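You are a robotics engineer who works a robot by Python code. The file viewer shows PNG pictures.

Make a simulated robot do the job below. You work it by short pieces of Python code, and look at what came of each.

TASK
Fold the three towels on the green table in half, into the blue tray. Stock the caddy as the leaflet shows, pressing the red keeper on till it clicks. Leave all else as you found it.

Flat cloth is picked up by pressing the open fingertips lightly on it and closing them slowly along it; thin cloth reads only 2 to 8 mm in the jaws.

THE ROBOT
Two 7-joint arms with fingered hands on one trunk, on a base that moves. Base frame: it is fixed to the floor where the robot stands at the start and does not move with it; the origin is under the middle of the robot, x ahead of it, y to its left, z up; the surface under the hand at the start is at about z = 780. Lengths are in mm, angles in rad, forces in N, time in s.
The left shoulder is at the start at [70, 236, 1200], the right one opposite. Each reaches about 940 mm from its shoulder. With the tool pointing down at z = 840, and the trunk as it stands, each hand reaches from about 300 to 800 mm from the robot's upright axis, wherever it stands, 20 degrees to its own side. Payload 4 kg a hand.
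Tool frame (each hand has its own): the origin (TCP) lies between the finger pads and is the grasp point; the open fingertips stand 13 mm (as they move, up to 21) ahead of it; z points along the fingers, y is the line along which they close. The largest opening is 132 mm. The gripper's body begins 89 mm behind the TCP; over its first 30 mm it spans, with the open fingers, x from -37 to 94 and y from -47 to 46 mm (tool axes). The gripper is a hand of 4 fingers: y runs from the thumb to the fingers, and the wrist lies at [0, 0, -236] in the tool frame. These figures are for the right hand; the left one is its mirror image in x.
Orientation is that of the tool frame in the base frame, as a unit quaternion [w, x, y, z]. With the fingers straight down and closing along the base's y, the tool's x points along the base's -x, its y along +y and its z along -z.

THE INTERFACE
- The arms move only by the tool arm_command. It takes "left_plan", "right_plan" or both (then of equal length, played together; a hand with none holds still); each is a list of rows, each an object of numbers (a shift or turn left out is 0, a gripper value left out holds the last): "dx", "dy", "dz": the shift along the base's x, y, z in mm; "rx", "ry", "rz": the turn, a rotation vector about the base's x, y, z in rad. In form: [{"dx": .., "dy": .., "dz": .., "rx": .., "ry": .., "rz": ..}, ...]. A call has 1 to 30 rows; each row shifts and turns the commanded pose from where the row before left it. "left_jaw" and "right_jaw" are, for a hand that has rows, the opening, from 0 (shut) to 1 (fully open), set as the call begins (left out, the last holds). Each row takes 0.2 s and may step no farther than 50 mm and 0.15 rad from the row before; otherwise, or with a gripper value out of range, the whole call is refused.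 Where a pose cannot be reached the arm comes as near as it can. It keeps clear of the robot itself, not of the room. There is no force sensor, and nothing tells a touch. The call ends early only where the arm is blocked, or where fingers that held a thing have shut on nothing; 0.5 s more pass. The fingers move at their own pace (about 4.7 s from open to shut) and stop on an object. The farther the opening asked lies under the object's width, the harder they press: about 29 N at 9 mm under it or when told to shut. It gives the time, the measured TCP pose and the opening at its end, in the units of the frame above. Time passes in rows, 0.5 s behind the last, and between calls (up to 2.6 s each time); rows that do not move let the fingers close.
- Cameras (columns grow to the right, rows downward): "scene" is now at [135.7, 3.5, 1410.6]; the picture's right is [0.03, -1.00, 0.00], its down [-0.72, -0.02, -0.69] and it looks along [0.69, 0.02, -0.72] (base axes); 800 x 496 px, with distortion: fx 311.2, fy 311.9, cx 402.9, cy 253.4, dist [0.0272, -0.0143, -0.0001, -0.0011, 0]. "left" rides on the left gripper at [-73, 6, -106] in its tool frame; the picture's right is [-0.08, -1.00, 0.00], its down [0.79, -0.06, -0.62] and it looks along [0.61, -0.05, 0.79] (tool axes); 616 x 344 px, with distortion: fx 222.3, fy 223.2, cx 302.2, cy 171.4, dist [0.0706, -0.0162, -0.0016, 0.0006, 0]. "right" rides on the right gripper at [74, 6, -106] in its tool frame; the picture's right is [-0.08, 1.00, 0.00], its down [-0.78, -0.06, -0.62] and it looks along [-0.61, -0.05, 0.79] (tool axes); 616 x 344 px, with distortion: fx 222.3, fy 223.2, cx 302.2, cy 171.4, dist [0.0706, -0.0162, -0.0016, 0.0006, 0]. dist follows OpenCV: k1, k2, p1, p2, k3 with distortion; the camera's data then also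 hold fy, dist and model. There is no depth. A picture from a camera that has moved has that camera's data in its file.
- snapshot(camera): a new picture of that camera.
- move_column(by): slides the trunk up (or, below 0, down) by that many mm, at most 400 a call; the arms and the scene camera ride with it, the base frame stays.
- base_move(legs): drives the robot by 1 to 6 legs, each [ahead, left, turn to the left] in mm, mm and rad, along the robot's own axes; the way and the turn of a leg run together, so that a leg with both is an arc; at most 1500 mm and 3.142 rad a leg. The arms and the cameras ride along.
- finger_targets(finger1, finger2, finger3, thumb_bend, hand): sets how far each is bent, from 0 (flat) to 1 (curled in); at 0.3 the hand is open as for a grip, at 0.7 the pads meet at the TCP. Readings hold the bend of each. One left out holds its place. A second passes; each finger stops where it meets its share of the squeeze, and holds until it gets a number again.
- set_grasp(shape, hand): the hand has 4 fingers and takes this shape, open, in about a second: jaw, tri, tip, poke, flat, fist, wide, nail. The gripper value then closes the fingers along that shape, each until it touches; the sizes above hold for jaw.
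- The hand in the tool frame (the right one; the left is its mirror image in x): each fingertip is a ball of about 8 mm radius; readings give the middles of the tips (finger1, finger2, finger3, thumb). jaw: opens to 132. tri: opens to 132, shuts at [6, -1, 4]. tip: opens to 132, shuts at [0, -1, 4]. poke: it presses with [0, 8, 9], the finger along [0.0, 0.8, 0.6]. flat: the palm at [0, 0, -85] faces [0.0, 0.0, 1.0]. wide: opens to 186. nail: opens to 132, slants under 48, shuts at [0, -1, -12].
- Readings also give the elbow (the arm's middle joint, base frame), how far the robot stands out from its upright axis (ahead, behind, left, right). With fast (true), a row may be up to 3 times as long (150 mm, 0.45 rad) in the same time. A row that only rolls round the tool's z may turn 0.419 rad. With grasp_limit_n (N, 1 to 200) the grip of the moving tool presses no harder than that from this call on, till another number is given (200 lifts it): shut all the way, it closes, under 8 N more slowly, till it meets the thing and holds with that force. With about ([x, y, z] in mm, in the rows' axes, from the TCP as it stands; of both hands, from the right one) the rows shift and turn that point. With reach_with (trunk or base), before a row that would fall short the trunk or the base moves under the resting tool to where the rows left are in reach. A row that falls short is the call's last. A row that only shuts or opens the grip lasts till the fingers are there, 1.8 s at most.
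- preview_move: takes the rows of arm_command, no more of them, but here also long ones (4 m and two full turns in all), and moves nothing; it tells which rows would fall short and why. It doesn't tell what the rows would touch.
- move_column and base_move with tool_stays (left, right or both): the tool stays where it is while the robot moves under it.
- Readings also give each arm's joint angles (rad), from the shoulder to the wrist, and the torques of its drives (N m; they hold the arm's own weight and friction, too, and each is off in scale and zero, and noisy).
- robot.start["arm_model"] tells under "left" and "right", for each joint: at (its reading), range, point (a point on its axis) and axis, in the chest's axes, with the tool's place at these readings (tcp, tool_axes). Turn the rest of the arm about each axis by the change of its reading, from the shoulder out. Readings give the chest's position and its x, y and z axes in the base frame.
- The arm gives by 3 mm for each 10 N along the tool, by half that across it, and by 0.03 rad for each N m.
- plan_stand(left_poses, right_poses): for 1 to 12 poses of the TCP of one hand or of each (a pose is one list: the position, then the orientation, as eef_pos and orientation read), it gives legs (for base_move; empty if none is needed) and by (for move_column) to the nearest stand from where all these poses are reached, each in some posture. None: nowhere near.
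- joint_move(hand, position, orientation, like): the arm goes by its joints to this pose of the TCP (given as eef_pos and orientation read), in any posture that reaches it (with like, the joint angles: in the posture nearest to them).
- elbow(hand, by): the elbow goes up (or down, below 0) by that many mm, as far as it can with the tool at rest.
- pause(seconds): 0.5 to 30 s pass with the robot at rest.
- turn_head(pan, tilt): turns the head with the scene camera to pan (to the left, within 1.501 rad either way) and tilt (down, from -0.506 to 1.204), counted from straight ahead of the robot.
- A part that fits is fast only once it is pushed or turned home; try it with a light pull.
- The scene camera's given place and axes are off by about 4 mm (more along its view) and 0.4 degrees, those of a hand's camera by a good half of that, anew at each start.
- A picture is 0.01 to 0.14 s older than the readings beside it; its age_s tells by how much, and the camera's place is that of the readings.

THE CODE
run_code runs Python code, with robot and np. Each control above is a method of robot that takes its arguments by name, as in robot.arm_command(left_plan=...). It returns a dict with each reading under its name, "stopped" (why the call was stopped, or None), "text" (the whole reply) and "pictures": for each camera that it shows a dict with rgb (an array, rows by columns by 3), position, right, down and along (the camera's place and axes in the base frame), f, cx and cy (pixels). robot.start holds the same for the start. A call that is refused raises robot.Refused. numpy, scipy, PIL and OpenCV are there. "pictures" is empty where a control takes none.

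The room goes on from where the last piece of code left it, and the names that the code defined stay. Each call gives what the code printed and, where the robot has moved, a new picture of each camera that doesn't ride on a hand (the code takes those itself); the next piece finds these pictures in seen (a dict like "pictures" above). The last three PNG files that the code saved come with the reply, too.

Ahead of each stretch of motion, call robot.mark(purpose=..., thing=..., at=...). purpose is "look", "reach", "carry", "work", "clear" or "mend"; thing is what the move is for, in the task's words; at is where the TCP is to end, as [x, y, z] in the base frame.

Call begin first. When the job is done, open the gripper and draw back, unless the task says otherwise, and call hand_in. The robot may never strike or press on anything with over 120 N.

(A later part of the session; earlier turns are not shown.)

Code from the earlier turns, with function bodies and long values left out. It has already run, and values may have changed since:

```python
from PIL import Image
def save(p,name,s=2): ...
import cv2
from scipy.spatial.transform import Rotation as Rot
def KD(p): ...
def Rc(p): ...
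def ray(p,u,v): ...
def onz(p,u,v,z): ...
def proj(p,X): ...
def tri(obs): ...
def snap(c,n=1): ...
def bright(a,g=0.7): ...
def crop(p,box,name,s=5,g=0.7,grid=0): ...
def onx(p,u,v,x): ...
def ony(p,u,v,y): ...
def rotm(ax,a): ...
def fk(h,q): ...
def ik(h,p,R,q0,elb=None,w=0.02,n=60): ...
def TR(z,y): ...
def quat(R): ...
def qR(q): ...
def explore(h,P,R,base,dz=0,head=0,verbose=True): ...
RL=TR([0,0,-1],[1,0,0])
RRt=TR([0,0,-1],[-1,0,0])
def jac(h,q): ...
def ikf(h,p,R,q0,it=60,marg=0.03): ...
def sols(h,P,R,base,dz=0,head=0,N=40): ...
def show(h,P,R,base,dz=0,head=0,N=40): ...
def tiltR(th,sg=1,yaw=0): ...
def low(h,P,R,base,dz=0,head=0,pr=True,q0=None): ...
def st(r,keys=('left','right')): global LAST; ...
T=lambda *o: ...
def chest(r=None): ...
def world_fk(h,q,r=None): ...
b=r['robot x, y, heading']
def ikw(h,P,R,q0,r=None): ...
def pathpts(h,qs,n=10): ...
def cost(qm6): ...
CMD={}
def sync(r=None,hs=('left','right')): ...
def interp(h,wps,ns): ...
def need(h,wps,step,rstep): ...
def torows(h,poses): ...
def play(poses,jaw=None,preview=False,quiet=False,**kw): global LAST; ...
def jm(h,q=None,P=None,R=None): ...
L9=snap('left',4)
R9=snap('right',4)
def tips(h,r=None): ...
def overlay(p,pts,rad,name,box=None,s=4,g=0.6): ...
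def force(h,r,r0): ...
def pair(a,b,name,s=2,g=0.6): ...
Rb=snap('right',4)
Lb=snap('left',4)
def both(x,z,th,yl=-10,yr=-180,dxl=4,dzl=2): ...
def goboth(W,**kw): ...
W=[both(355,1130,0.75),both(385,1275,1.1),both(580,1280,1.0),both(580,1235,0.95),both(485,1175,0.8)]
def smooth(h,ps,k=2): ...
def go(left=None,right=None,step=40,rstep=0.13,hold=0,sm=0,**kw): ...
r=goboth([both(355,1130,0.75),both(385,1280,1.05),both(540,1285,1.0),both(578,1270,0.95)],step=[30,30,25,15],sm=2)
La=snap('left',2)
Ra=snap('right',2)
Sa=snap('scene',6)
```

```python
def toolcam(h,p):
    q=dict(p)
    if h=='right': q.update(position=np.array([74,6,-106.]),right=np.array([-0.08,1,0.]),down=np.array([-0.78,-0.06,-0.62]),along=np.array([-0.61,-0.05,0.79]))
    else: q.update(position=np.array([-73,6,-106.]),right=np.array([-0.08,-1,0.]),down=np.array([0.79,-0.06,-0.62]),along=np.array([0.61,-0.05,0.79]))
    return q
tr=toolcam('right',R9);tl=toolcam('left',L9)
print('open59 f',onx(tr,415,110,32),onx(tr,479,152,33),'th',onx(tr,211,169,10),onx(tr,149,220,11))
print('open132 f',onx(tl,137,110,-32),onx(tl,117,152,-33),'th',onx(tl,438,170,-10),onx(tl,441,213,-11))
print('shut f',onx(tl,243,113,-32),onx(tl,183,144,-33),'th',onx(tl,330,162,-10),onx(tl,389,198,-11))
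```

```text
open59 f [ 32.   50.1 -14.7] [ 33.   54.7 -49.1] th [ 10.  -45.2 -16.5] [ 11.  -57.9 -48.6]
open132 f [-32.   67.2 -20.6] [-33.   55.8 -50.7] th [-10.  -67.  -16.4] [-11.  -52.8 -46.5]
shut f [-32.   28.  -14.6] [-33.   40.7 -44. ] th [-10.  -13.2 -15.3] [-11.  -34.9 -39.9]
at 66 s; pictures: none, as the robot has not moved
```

```python
W=[both(590,1248,0.9),both(575,1222,0.8),both(530,1185,0.65),both(508,1183,0.6)]
goboth(W,preview=True,step=12,sm=1)
robot.mark(purpose='carry',thing='pink towel',at=[512,-10,1185])
r=goboth(W,step=12,sm=1)
La=snap('left',2);Ra=snap('right',2);pair(La,Ra,'a.png');Sa=snap('scene',6);crop(Sa,(300,90,530,260),'c.png',6,0.6)
```

```text
every row is in reach
left fingertips at the last pose, as now bent (base frame): [[523.0, -32.0, 1188.0], [527.0, -9.0, 1186.0], [521.0, 14.0, 1187.0], [510.0, -9.0, 1180.0]]
right fingertips at the last pose, as now bent (base frame): [[493.0, -203.0, 1168.0], [496.0, -180.0, 1167.0], [510.0, -157.0, 1180.0], [508.0, -180.0, 1180.0]]
stopped None t 68.6 base [-148.2, -85.6, -0.005] chest [-144.7, -84.7, 1399.0] out [690.0, 290.0, 300.0, 410.0]
  left [511.9, -8.3, 1184.0] [0.208, 0.677, 0.675, 0.209] open 1.6 elb [148.9, 132.0, 1137.1] 
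     q [0.634, -0.017, -0.401, 1.831, -0.023, -1.868, 0.424] tq [16.63, -2.05, -1.18, 5.94, 0.25, 0.45, 0.19]
  right [503.8, -180.3, 1180.0] [0.208, -0.673, 0.677, -0.214] open 0.0 elb [219.1, -418.0, 1547.0] 
     q [2.075, 0.358, -2.101, 1.805, -1.044, -0.222, -0.155] tq [24.07, -0.75, 6.69, -3.9, -0.29, -0.62, 0.26]
   err left [-0.1  1.7 -1. ] [0.002, 0.002, -0.002]
   err right [-0.2 -0.3 -1. ] [-0.006, -0.006, -0.008]
at 69 s; pictures: scene, a.png, c.png
```

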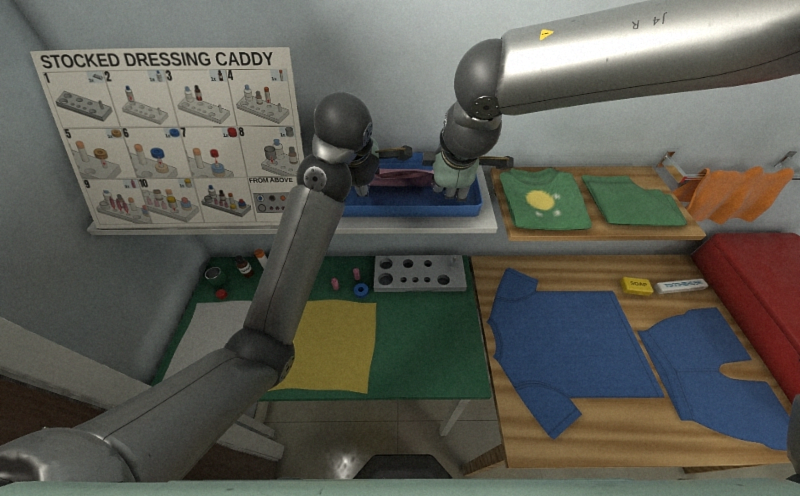

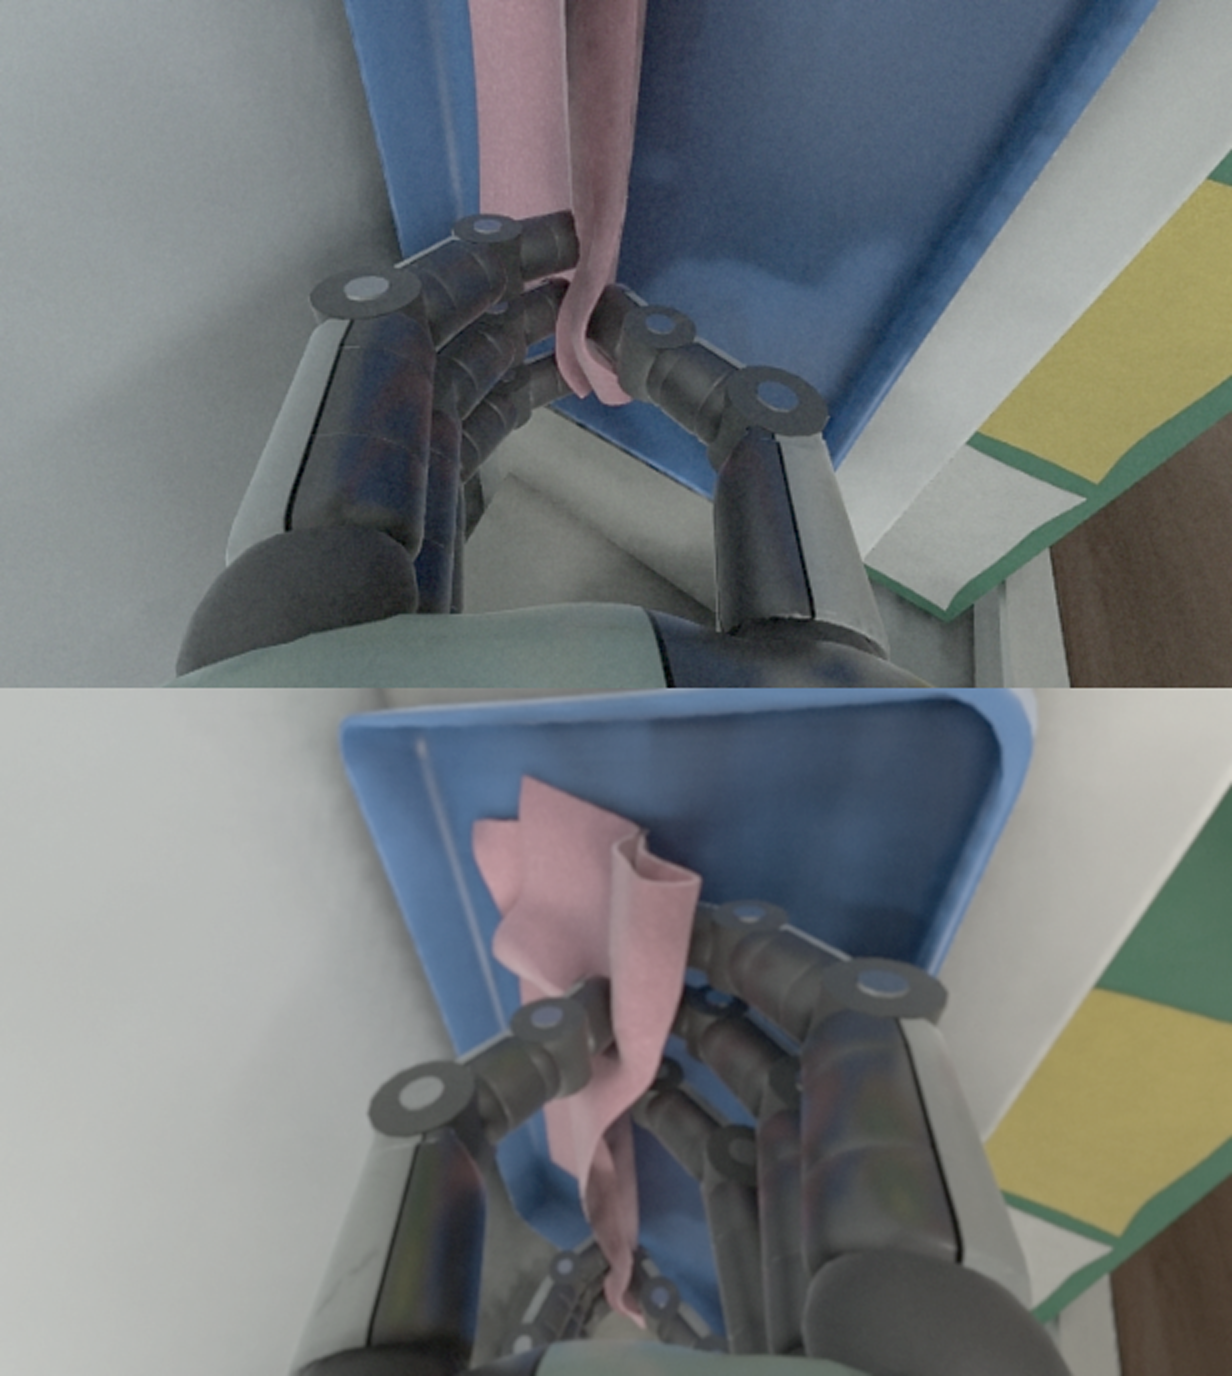

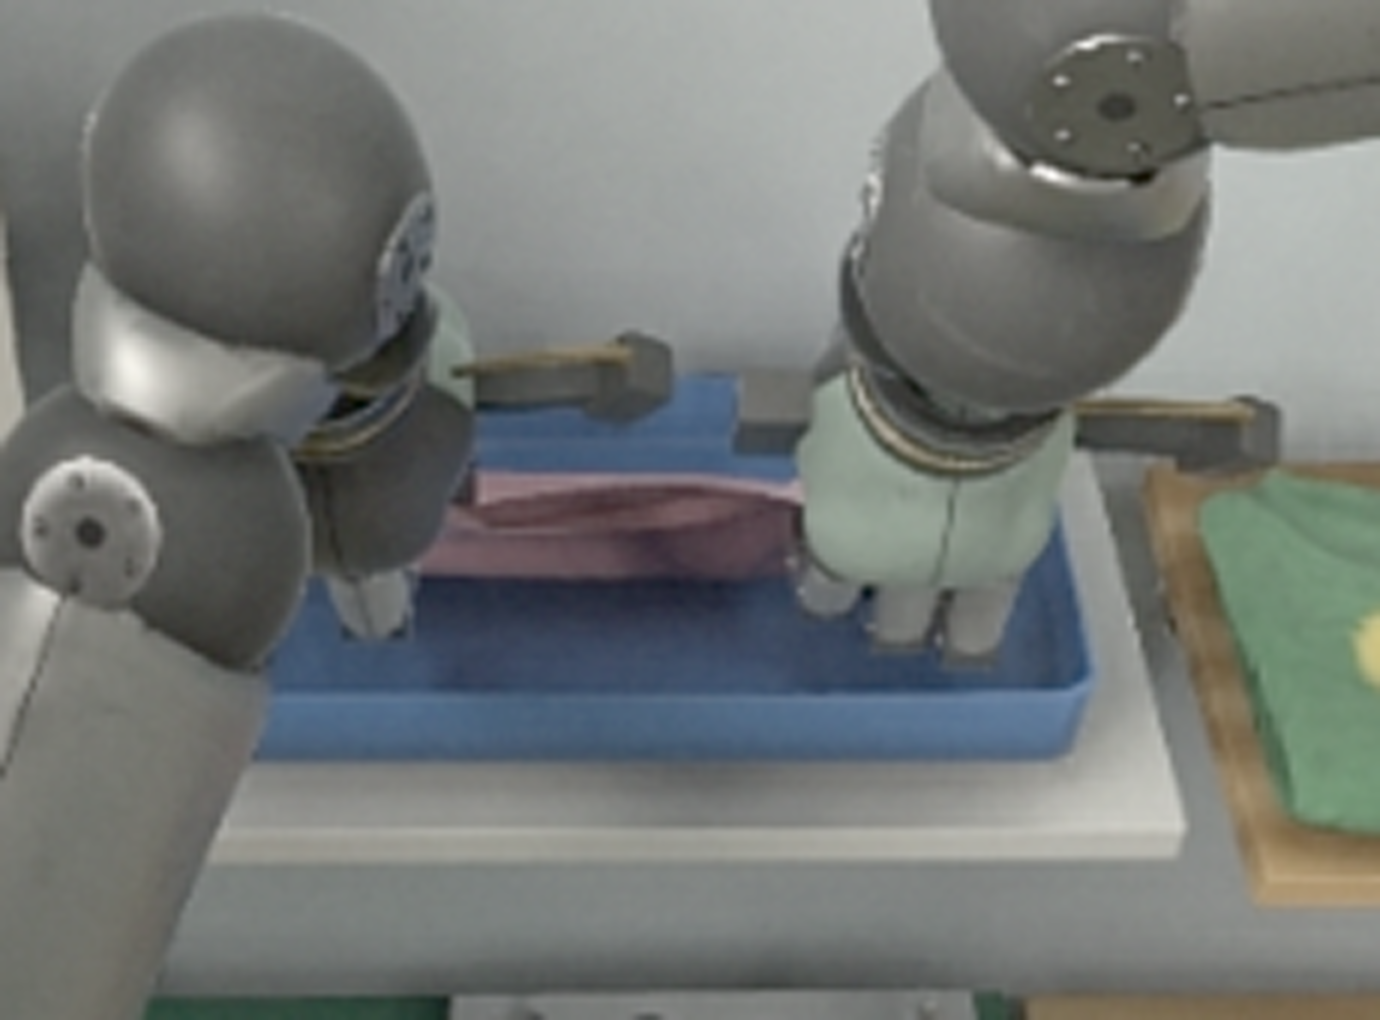

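```python
robot.mark(purpose='clear',thing='pink towel',at=[404,-10,1240])
r=goboth([both(506,1185,0.6),both(500,1198,0.62),both(470,1225,0.75),both(400,1240,0.95)],step=[1.0,4,12,25],jaw=0.3)
La=snap('left',2);Ra=snap('right',2);pair(La,Ra,'a.png');Sa=snap('scene',6);crop(Sa,(300,90,530,260),'c.png',6,0.6)
```

```text
stopped None t 72.9 base [-148.2, -85.5, -0.005] chest [-145.8, -83.6, 1399.0] out [590.0, 290.0, 400.0, 380.0]
  left [404.6, -7.0, 1240.6] [0.32, 0.629, 0.631, 0.323] open 39.8 elb [124.1, 233.2, 1128.0] 
     q [0.571, 0.298, -0.689, 2.351, -0.096, -1.881, 0.836] tq [12.66, 0.2, 0.8, 4.44, 0.42, 0.82, 0.2]
  right [396.9, -179.6, 1236.6] [0.324, -0.626, 0.63, -0.327] open 39.8 elb [188.0, -379.8, 1612.9] 
     q [2.29, 0.246, -2.124, 2.368, -1.297, -0.597, 0.536] tq [17.33, -0.67, 4.77, -3.57, -0.88, -0.61, 0.22]
   err left [ 0.6  3.  -1.4] [0.002, 0.006, 0.004]
   err right [ 0.9  0.4 -1.4] [-0.001, -0.006, -0.007]
at 73 s; pictures: scene, a.png, c.png
```

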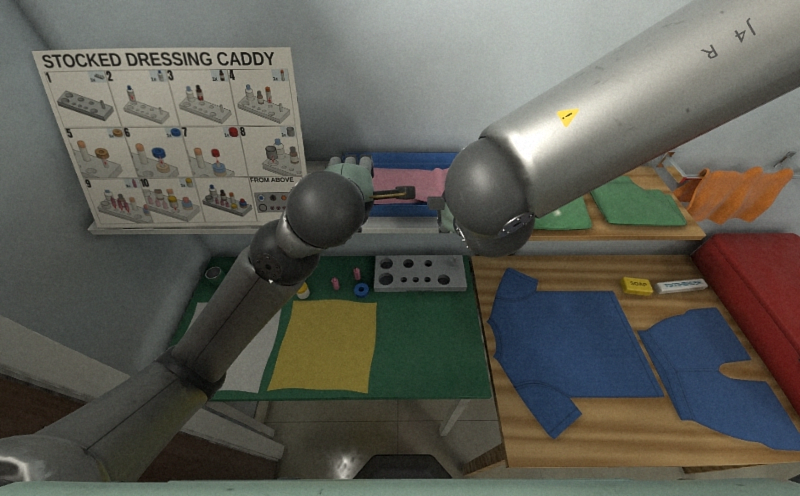

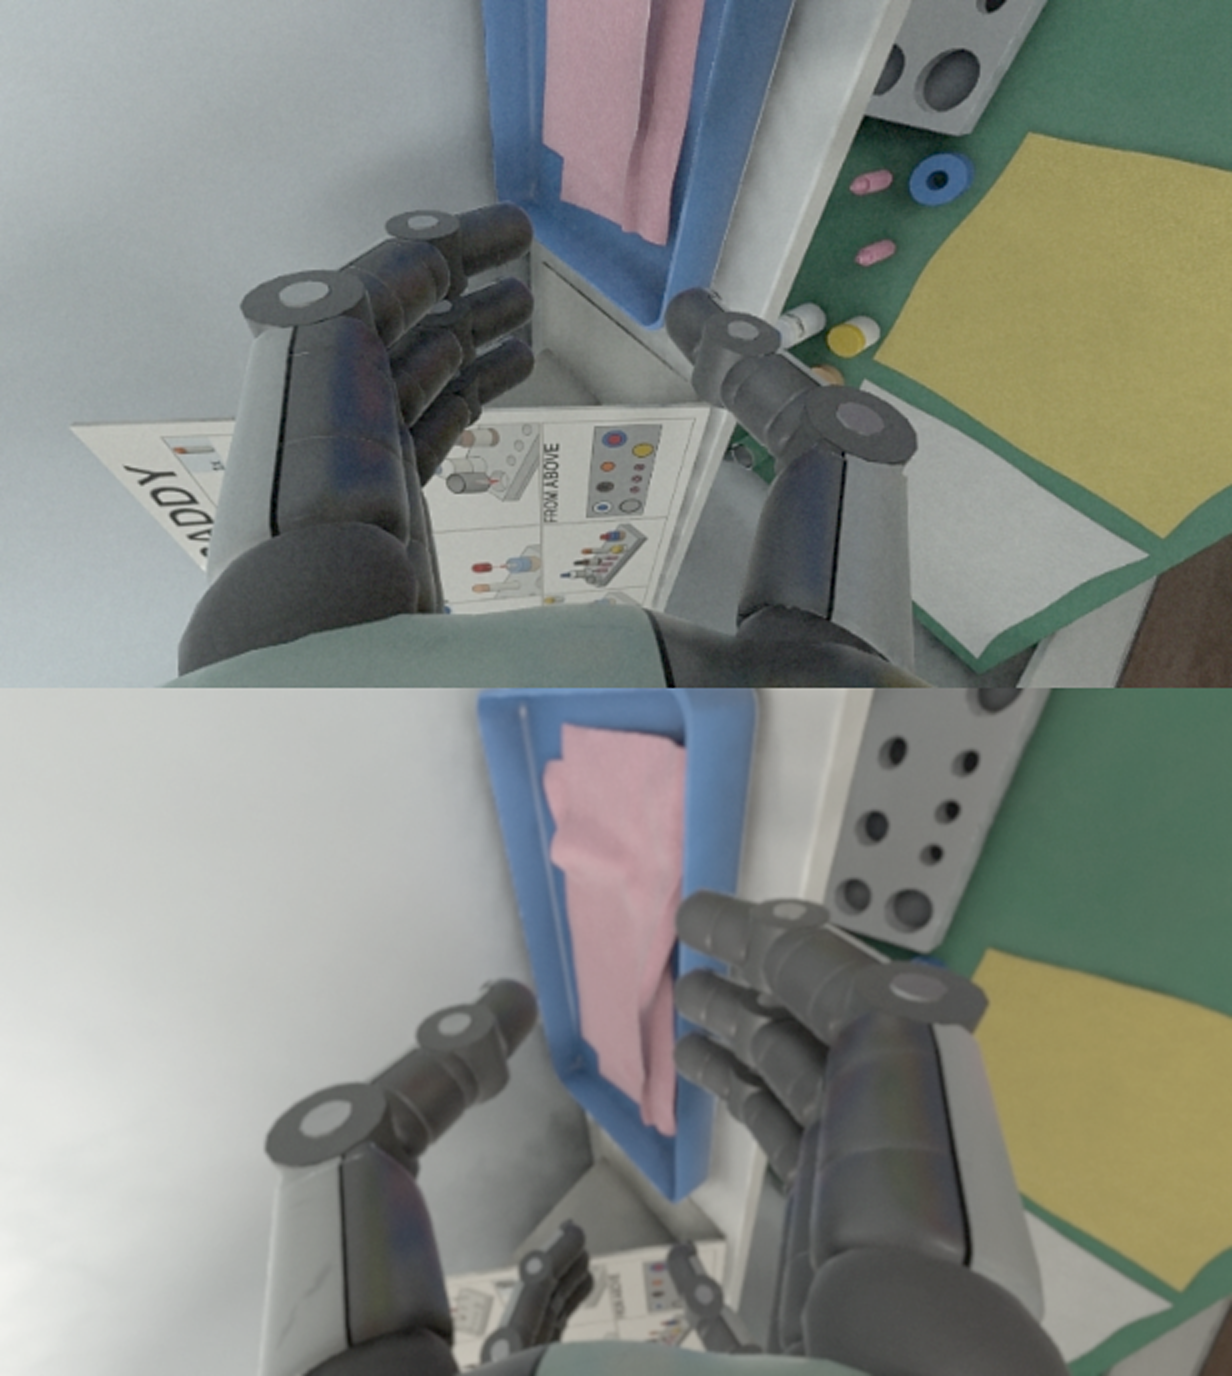

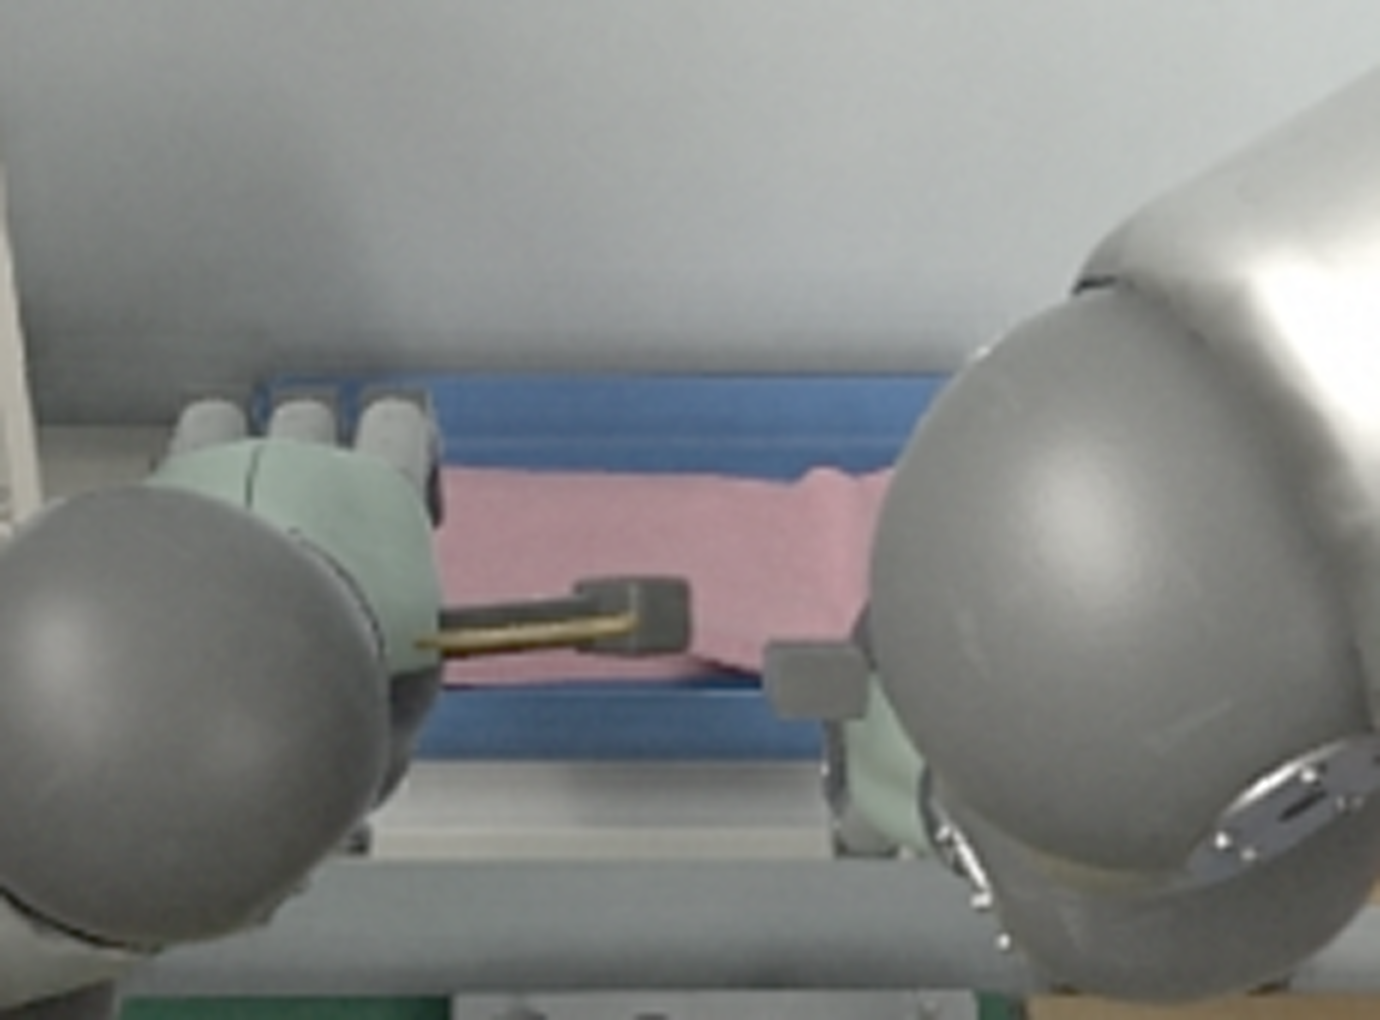

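```python
def ortho(p,z,x0,x1,y0,y1,s=3,g=0.6,grid=20):
    xs=np.arange(x1,x0,-1/s);ys=np.arange(y1,y0,-1/s)
    X,Y=np.meshgrid(xs,ys,indexing='ij');pts=np.stack([X,Y,np.full_like(X,z)],-1).reshape(-1,3)
    c=(pts-np.array(p['position']))@Rc(p);x=c[:,0]/c[:,2];y=c[:,1]/c[:,2];r2=x*x+y*y;k1,k2,p1,p2,_=p['dist']
    f=1+k1*r2+k2*r2*r2
    u=(x*f+2*p1*x*y+p2*(r2+2*x*x))*p['f']+p['cx'];v=(y*f+p1*(r2+2*y*y)+2*p2*x*y)*p['fy']+p['cy']
    bad=(c[:,2]<=0)|(r2>3.5);u[bad]=-10
    a=cv2.remap(bright(p['rgb'],g),u.reshape(X.shape).astype(np.float32),v.reshape(X.shape).astype(np.float32),cv2.INTER_CUBIC)
    if grid:
        for xx in range(int(np.ceil(x0/grid))*grid,int(x1),grid):
            Yp=int((x1-xx)*s);cv2.line(a,(0,Yp),(8,Yp),(255,255,0),1);cv2.putText(a,str(xx),(10,Yp+4),0,0.4,(255,255,0),1)
        for yy in range(int(np.ceil(y0/grid))*grid,int(y1),grid):
            Xp=int((y1-yy)*s);cv2.line(a,(Xp,0),(Xp,8),(255,255,0),1);cv2.putText(a,str(yy),(Xp-12,20),0,0.4,(255,255,0),1)
    return a
La=snap('left',8);Ra=snap('right',8)
Image.fromarray(np.vstack([ortho(La,1147,420,650,-270,70),ortho(Ra,1147,420,650,-270,70)])).save('a.png')
crop(La,(240,0,380,170),'b.png',6,0.6);crop(Ra,(230,0,390,260),'c.png',5,0.8)
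```

```text
at 73 s; pictures: a.png, b.png, c.png
```

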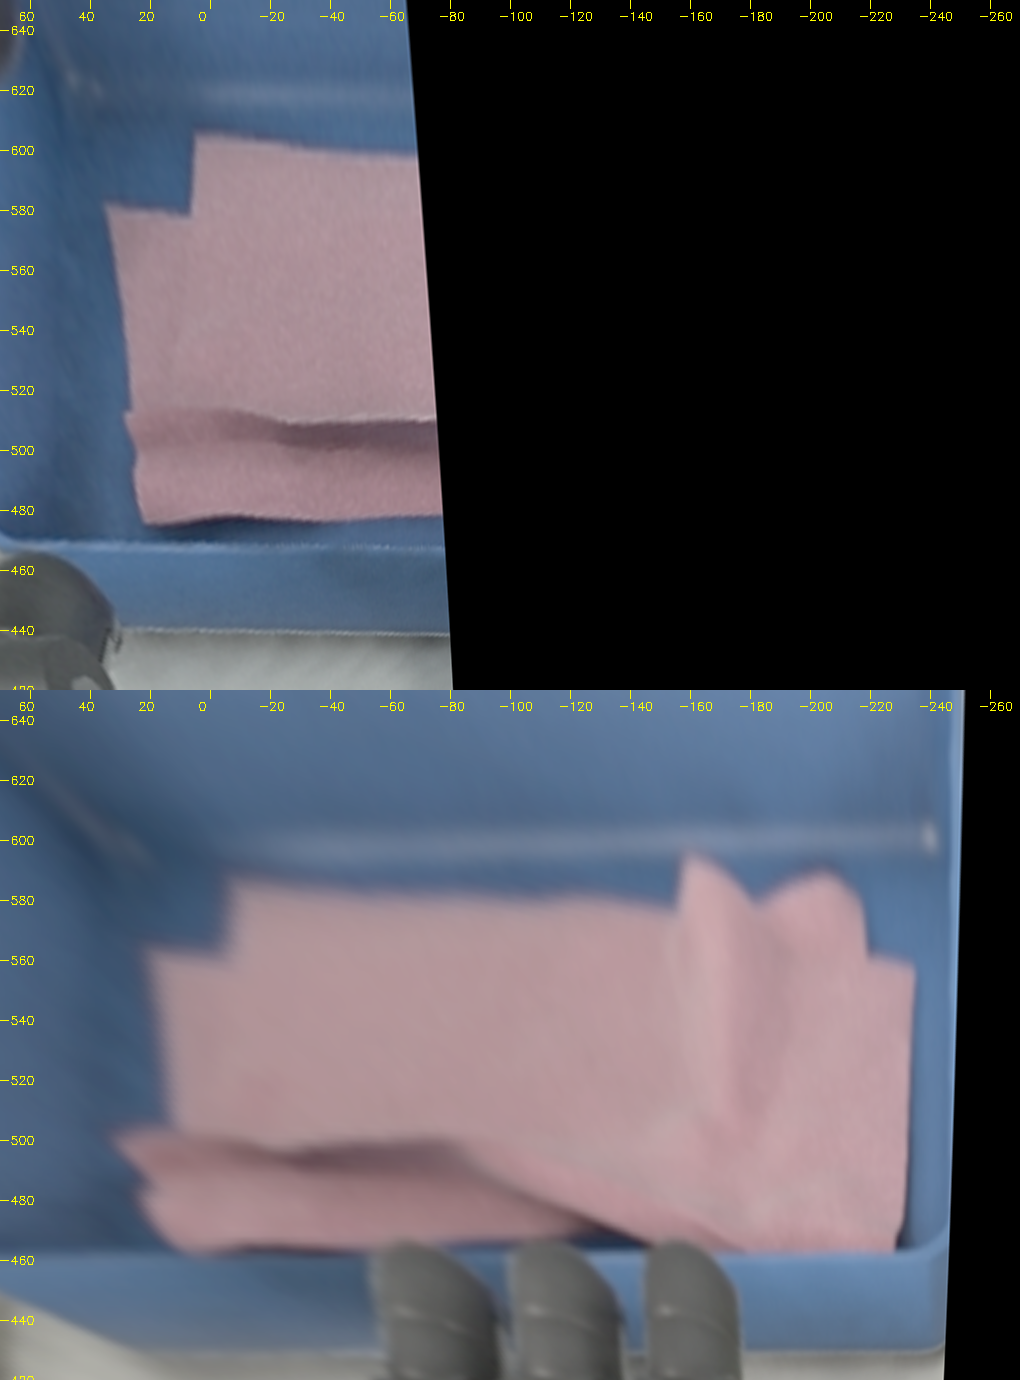

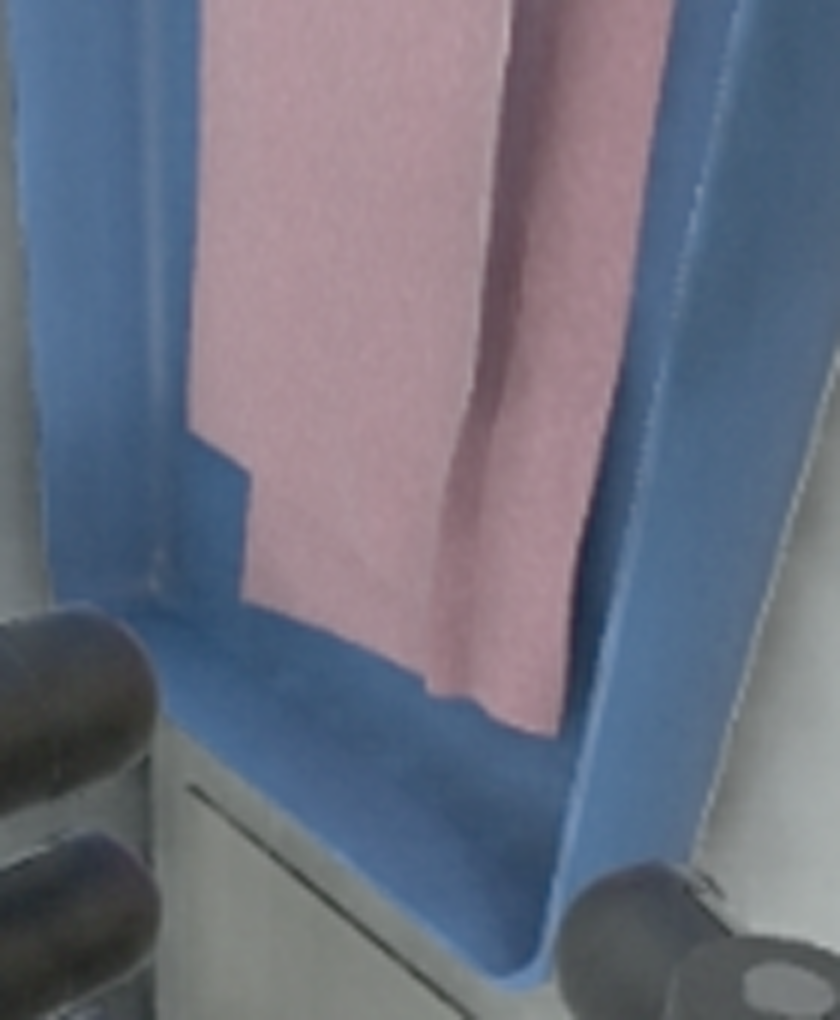

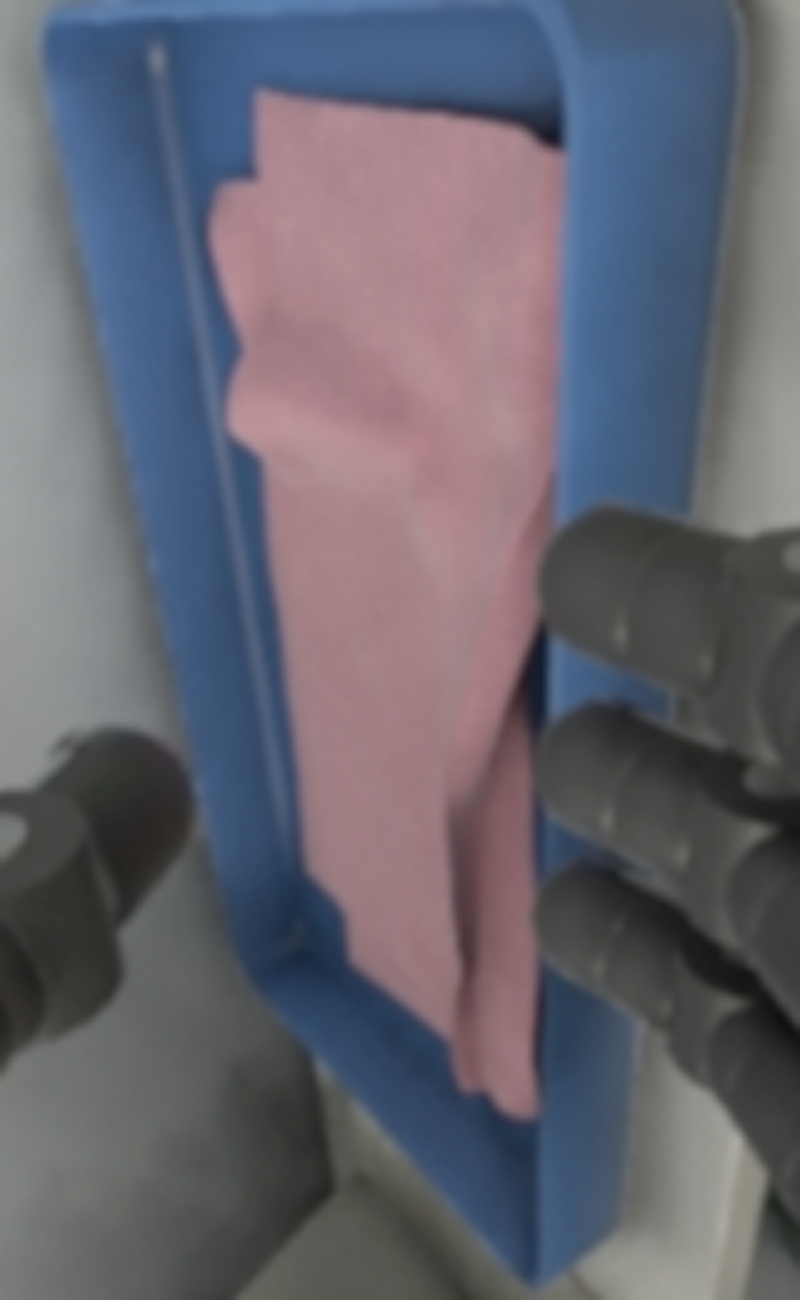

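```python
def tcp_for(pt,R,off): return np.array(pt,float)-R@np.array(off,float)
Rt=tiltR(0.55,1);TH=[0,-12,4.4]
robot.mark(purpose='mend',thing='pink towel',at=[590,-10,1185])
r=go(left=[([520,-10,1235],tiltR(0.7,1)),(tcp_for([583,-10,1178],Rt,TH),Rt)],step=[25,15],jaw=0.03,sm=1)
print(r['left_fingertips'],tips('left'))
La=snap('left',6);crop(La,(100,0,560,300),'a.png',3,0.6,20)
Image.fromarray(ortho(La,1147,440,640,-100,70,5)).save('b.png')
```

```text
stopped None t 75.7 base [-148.2, -85.6, -0.005] chest [-144.8, -84.6, 1399.2] out [770.0, 290.0, 300.0, 380.0]
  left [590.5, -8.0, 1187.2] [0.191, 0.68, 0.681, 0.193] open 4.3 elb [192.1, 110.0, 1184.0] 
     q [0.815, -0.087, -0.316, 1.477, -0.023, -1.756, 0.354] tq [19.42, -2.22, -2.18, 7.03, 0.16, 0.74, 0.17]
   err left [-0.4  2.  -0.8] [0.002, 0.0, 0.002]
[[-23.1, 10.1, 5.2], [0.1, 9.8, 4.9], [23.3, 11.2, 6.5], [0.0, -11.2, 3.1]] [[ 601.9  -31.1 1188. ]
 [ 601.4   -7.9 1188.1]
 [ 603.4   15.3 1187.6]
 [ 582.6   -8.  1178.7]]
at 76 s; pictures: scene, a.png, b.png
```

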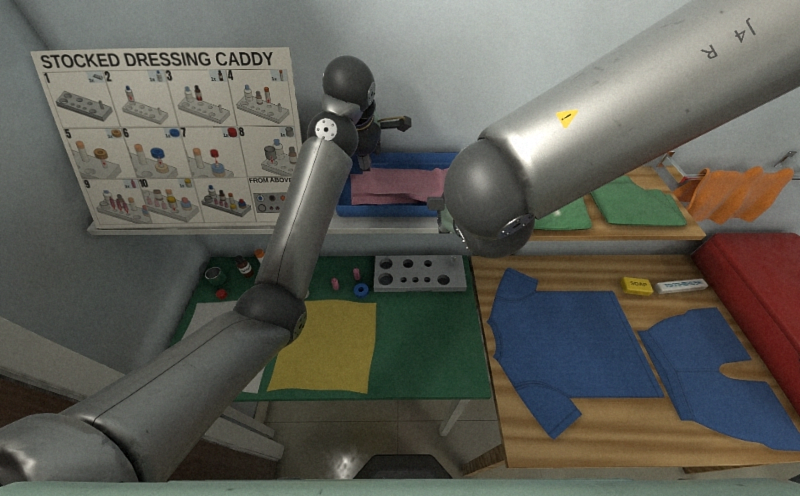

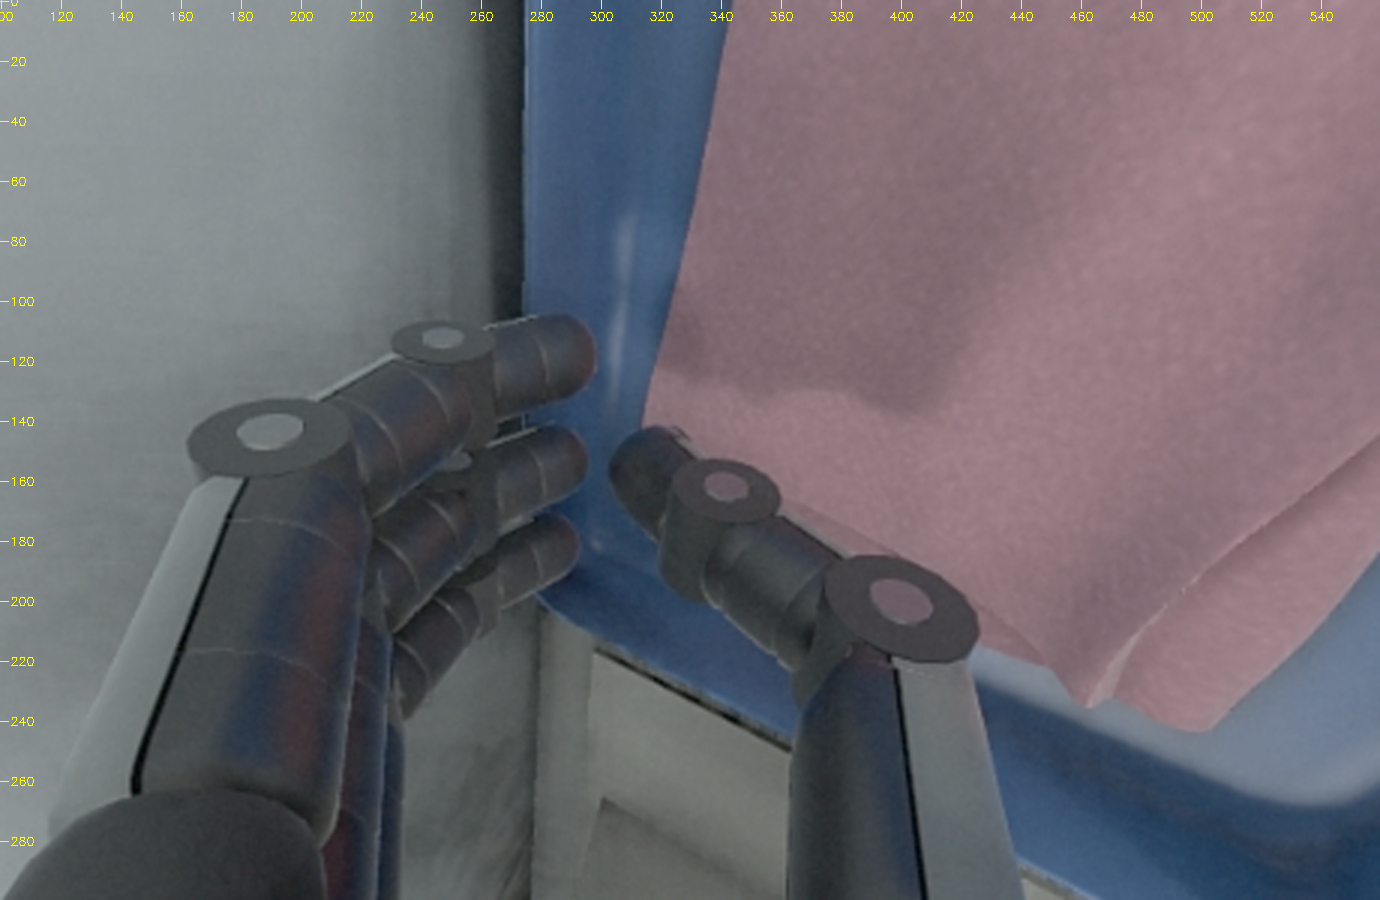

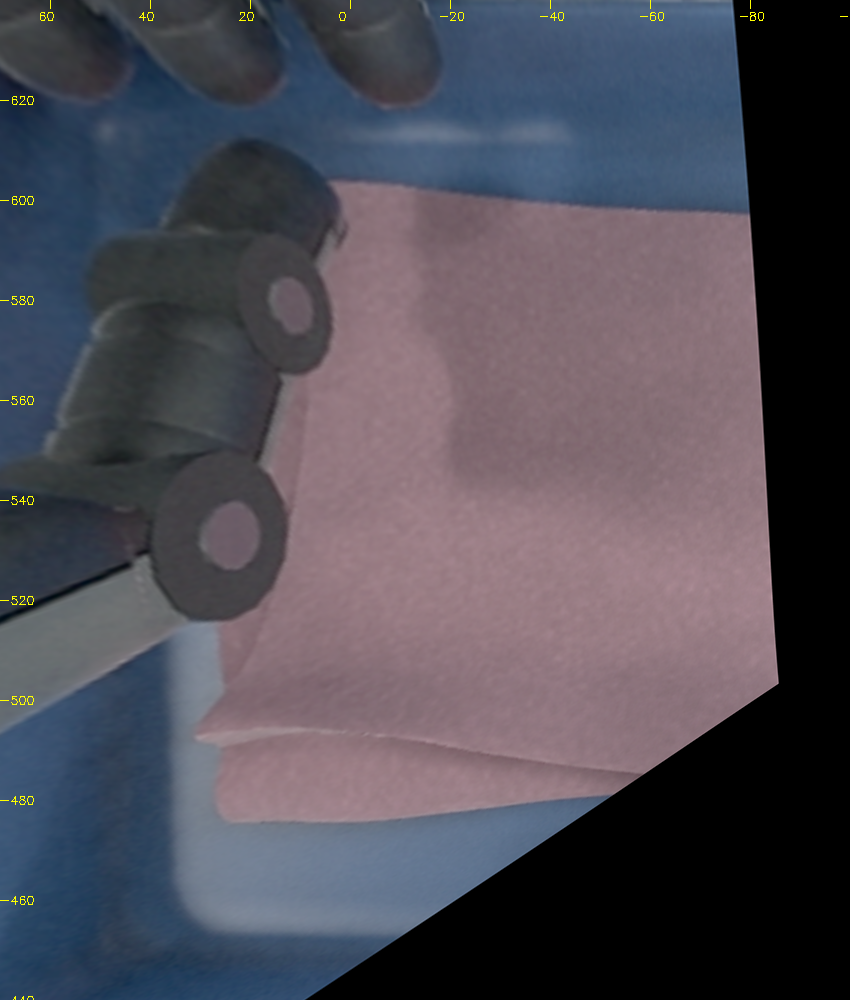

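```python
TH=[0,-11.2,3.6]
r=go(left=[(tcp_for([585,-15,1160],Rt,TH),Rt)],step=8,quiet=True);r0=r
for z in(1156,1153,1151):
    r=go(left=[(tcp_for([585,-15,z],Rt,TH),Rt)],quiet=True)
    e=np.array(r['left_eef_pos'])-CMD['left'][0];print(z,e,force('left',r,r0),tips('left')[3])
    if force('left',r,r0)[2]>2.0:break
```

```text
1156 [ 0.3  1.8 -0.4] [-0.5  0.3  1.9] [ 585.1  -13.2 1156. ]
1153 [-0.2  1.6  1.1] [-0.3 -0.8  4.5] [ 586.   -13.7 1156.5]
at 78 s; pictures: scene
```

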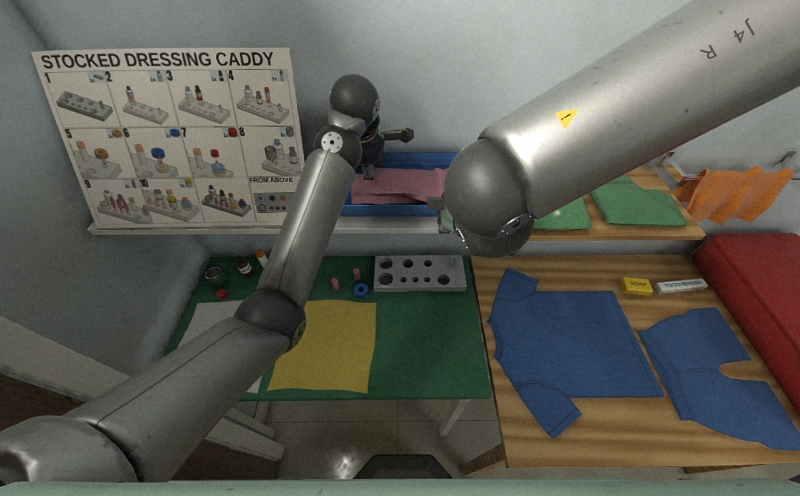

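```python
robot.mark(purpose='mend',thing='pink towel',at=[578,10,1163])
r=go(left=[(tcp_for([571,10,1154],Rt,TH),Rt)],step=5)
print(force('left',r,r0))
La=snap('left',4);Ra=snap('right',6)
Image.fromarray(np.vstack([ortho(La,1148,420,650,-270,70),ortho(Ra,1147,420,650,-270,70)])).save('a.png')
Sa=snap('scene',6);crop(Sa,(320,130,500,230),'c.png',8,0.6)
```

```text
stopped None t 79.4 base [-148.2, -85.6, -0.005] chest [-146.0, -85.0, 1399.1] out [760.0, 290.0, 300.0, 380.0]
  left [579.1, 11.0, 1165.1] [0.193, 0.68, 0.681, 0.193] open 4.3 elb [176.0, 121.1, 1163.0] 
     q [0.737, -0.058, -0.295, 1.55, -0.03, -1.738, 0.333] tq [15.05, -1.18, -1.88, 4.58, 0.03, -0.32, 0.08]
   err left [0.4 1.  2.2] [-0.0, -0.003, 0.001]
[ 1.2 -1.3  6.2]
at 80 s; pictures: scene, a.png, c.png
```

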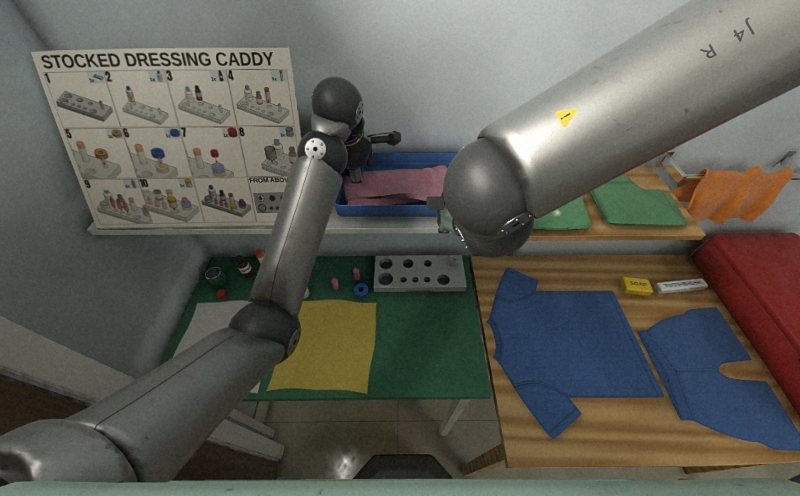

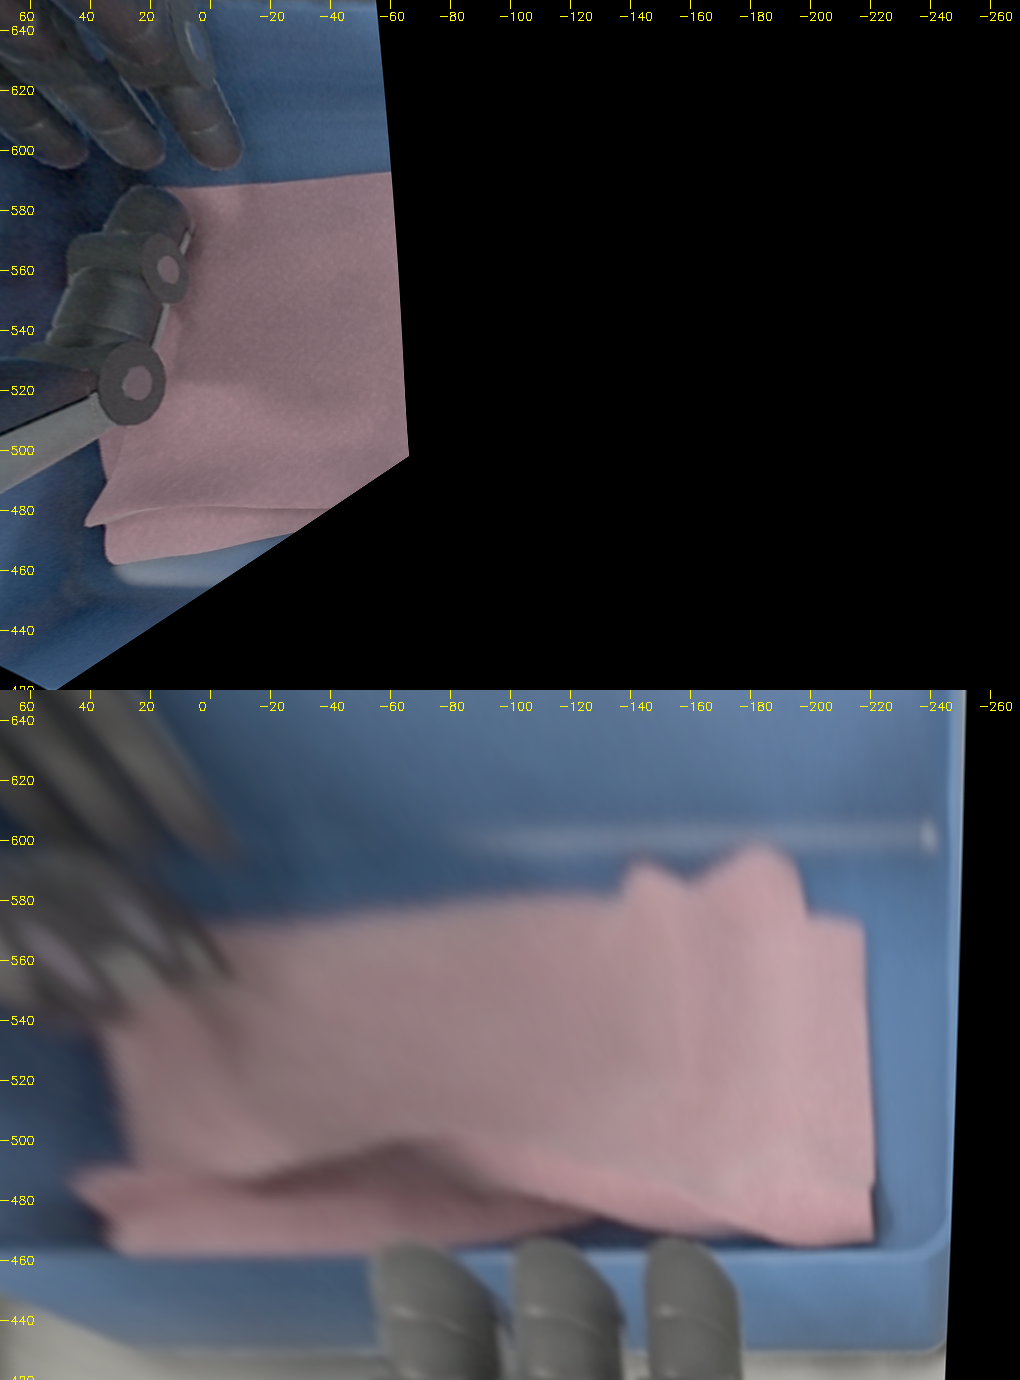

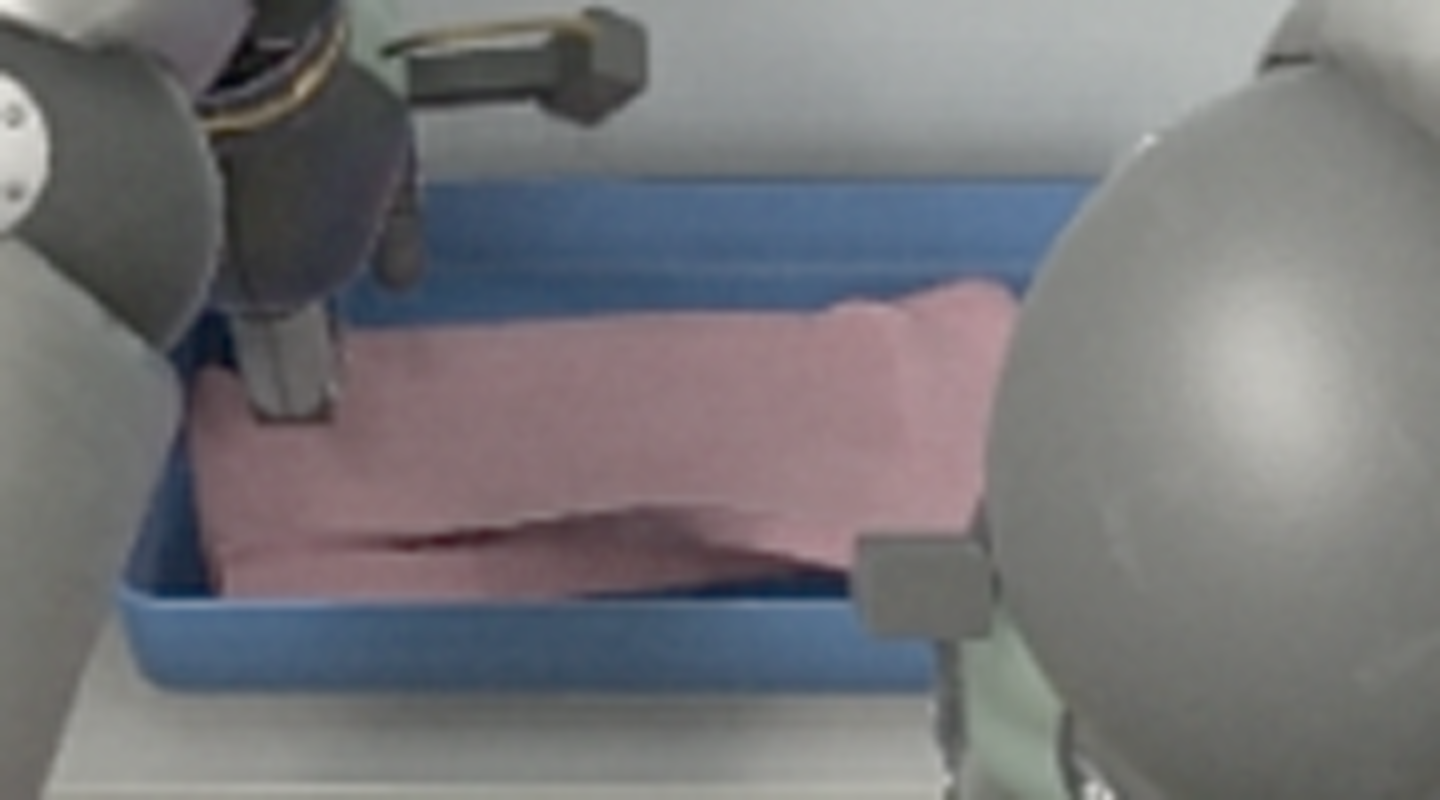

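```python
crop(Ra,(230,0,390,140),'a.png',8,0.9,10)
Sa=snap('scene',12);crop(Sa,(330,155,460,215),'b.png',12,0.8,10)
print(T((Ra,273,53),(Sa,441.5,165.3)))
```

```text
([652.6, -187.4, 1112.7], [[-0.4, -0.2], [-0.1, 0.2]])
at 80 s; pictures: a.png, b.png
```

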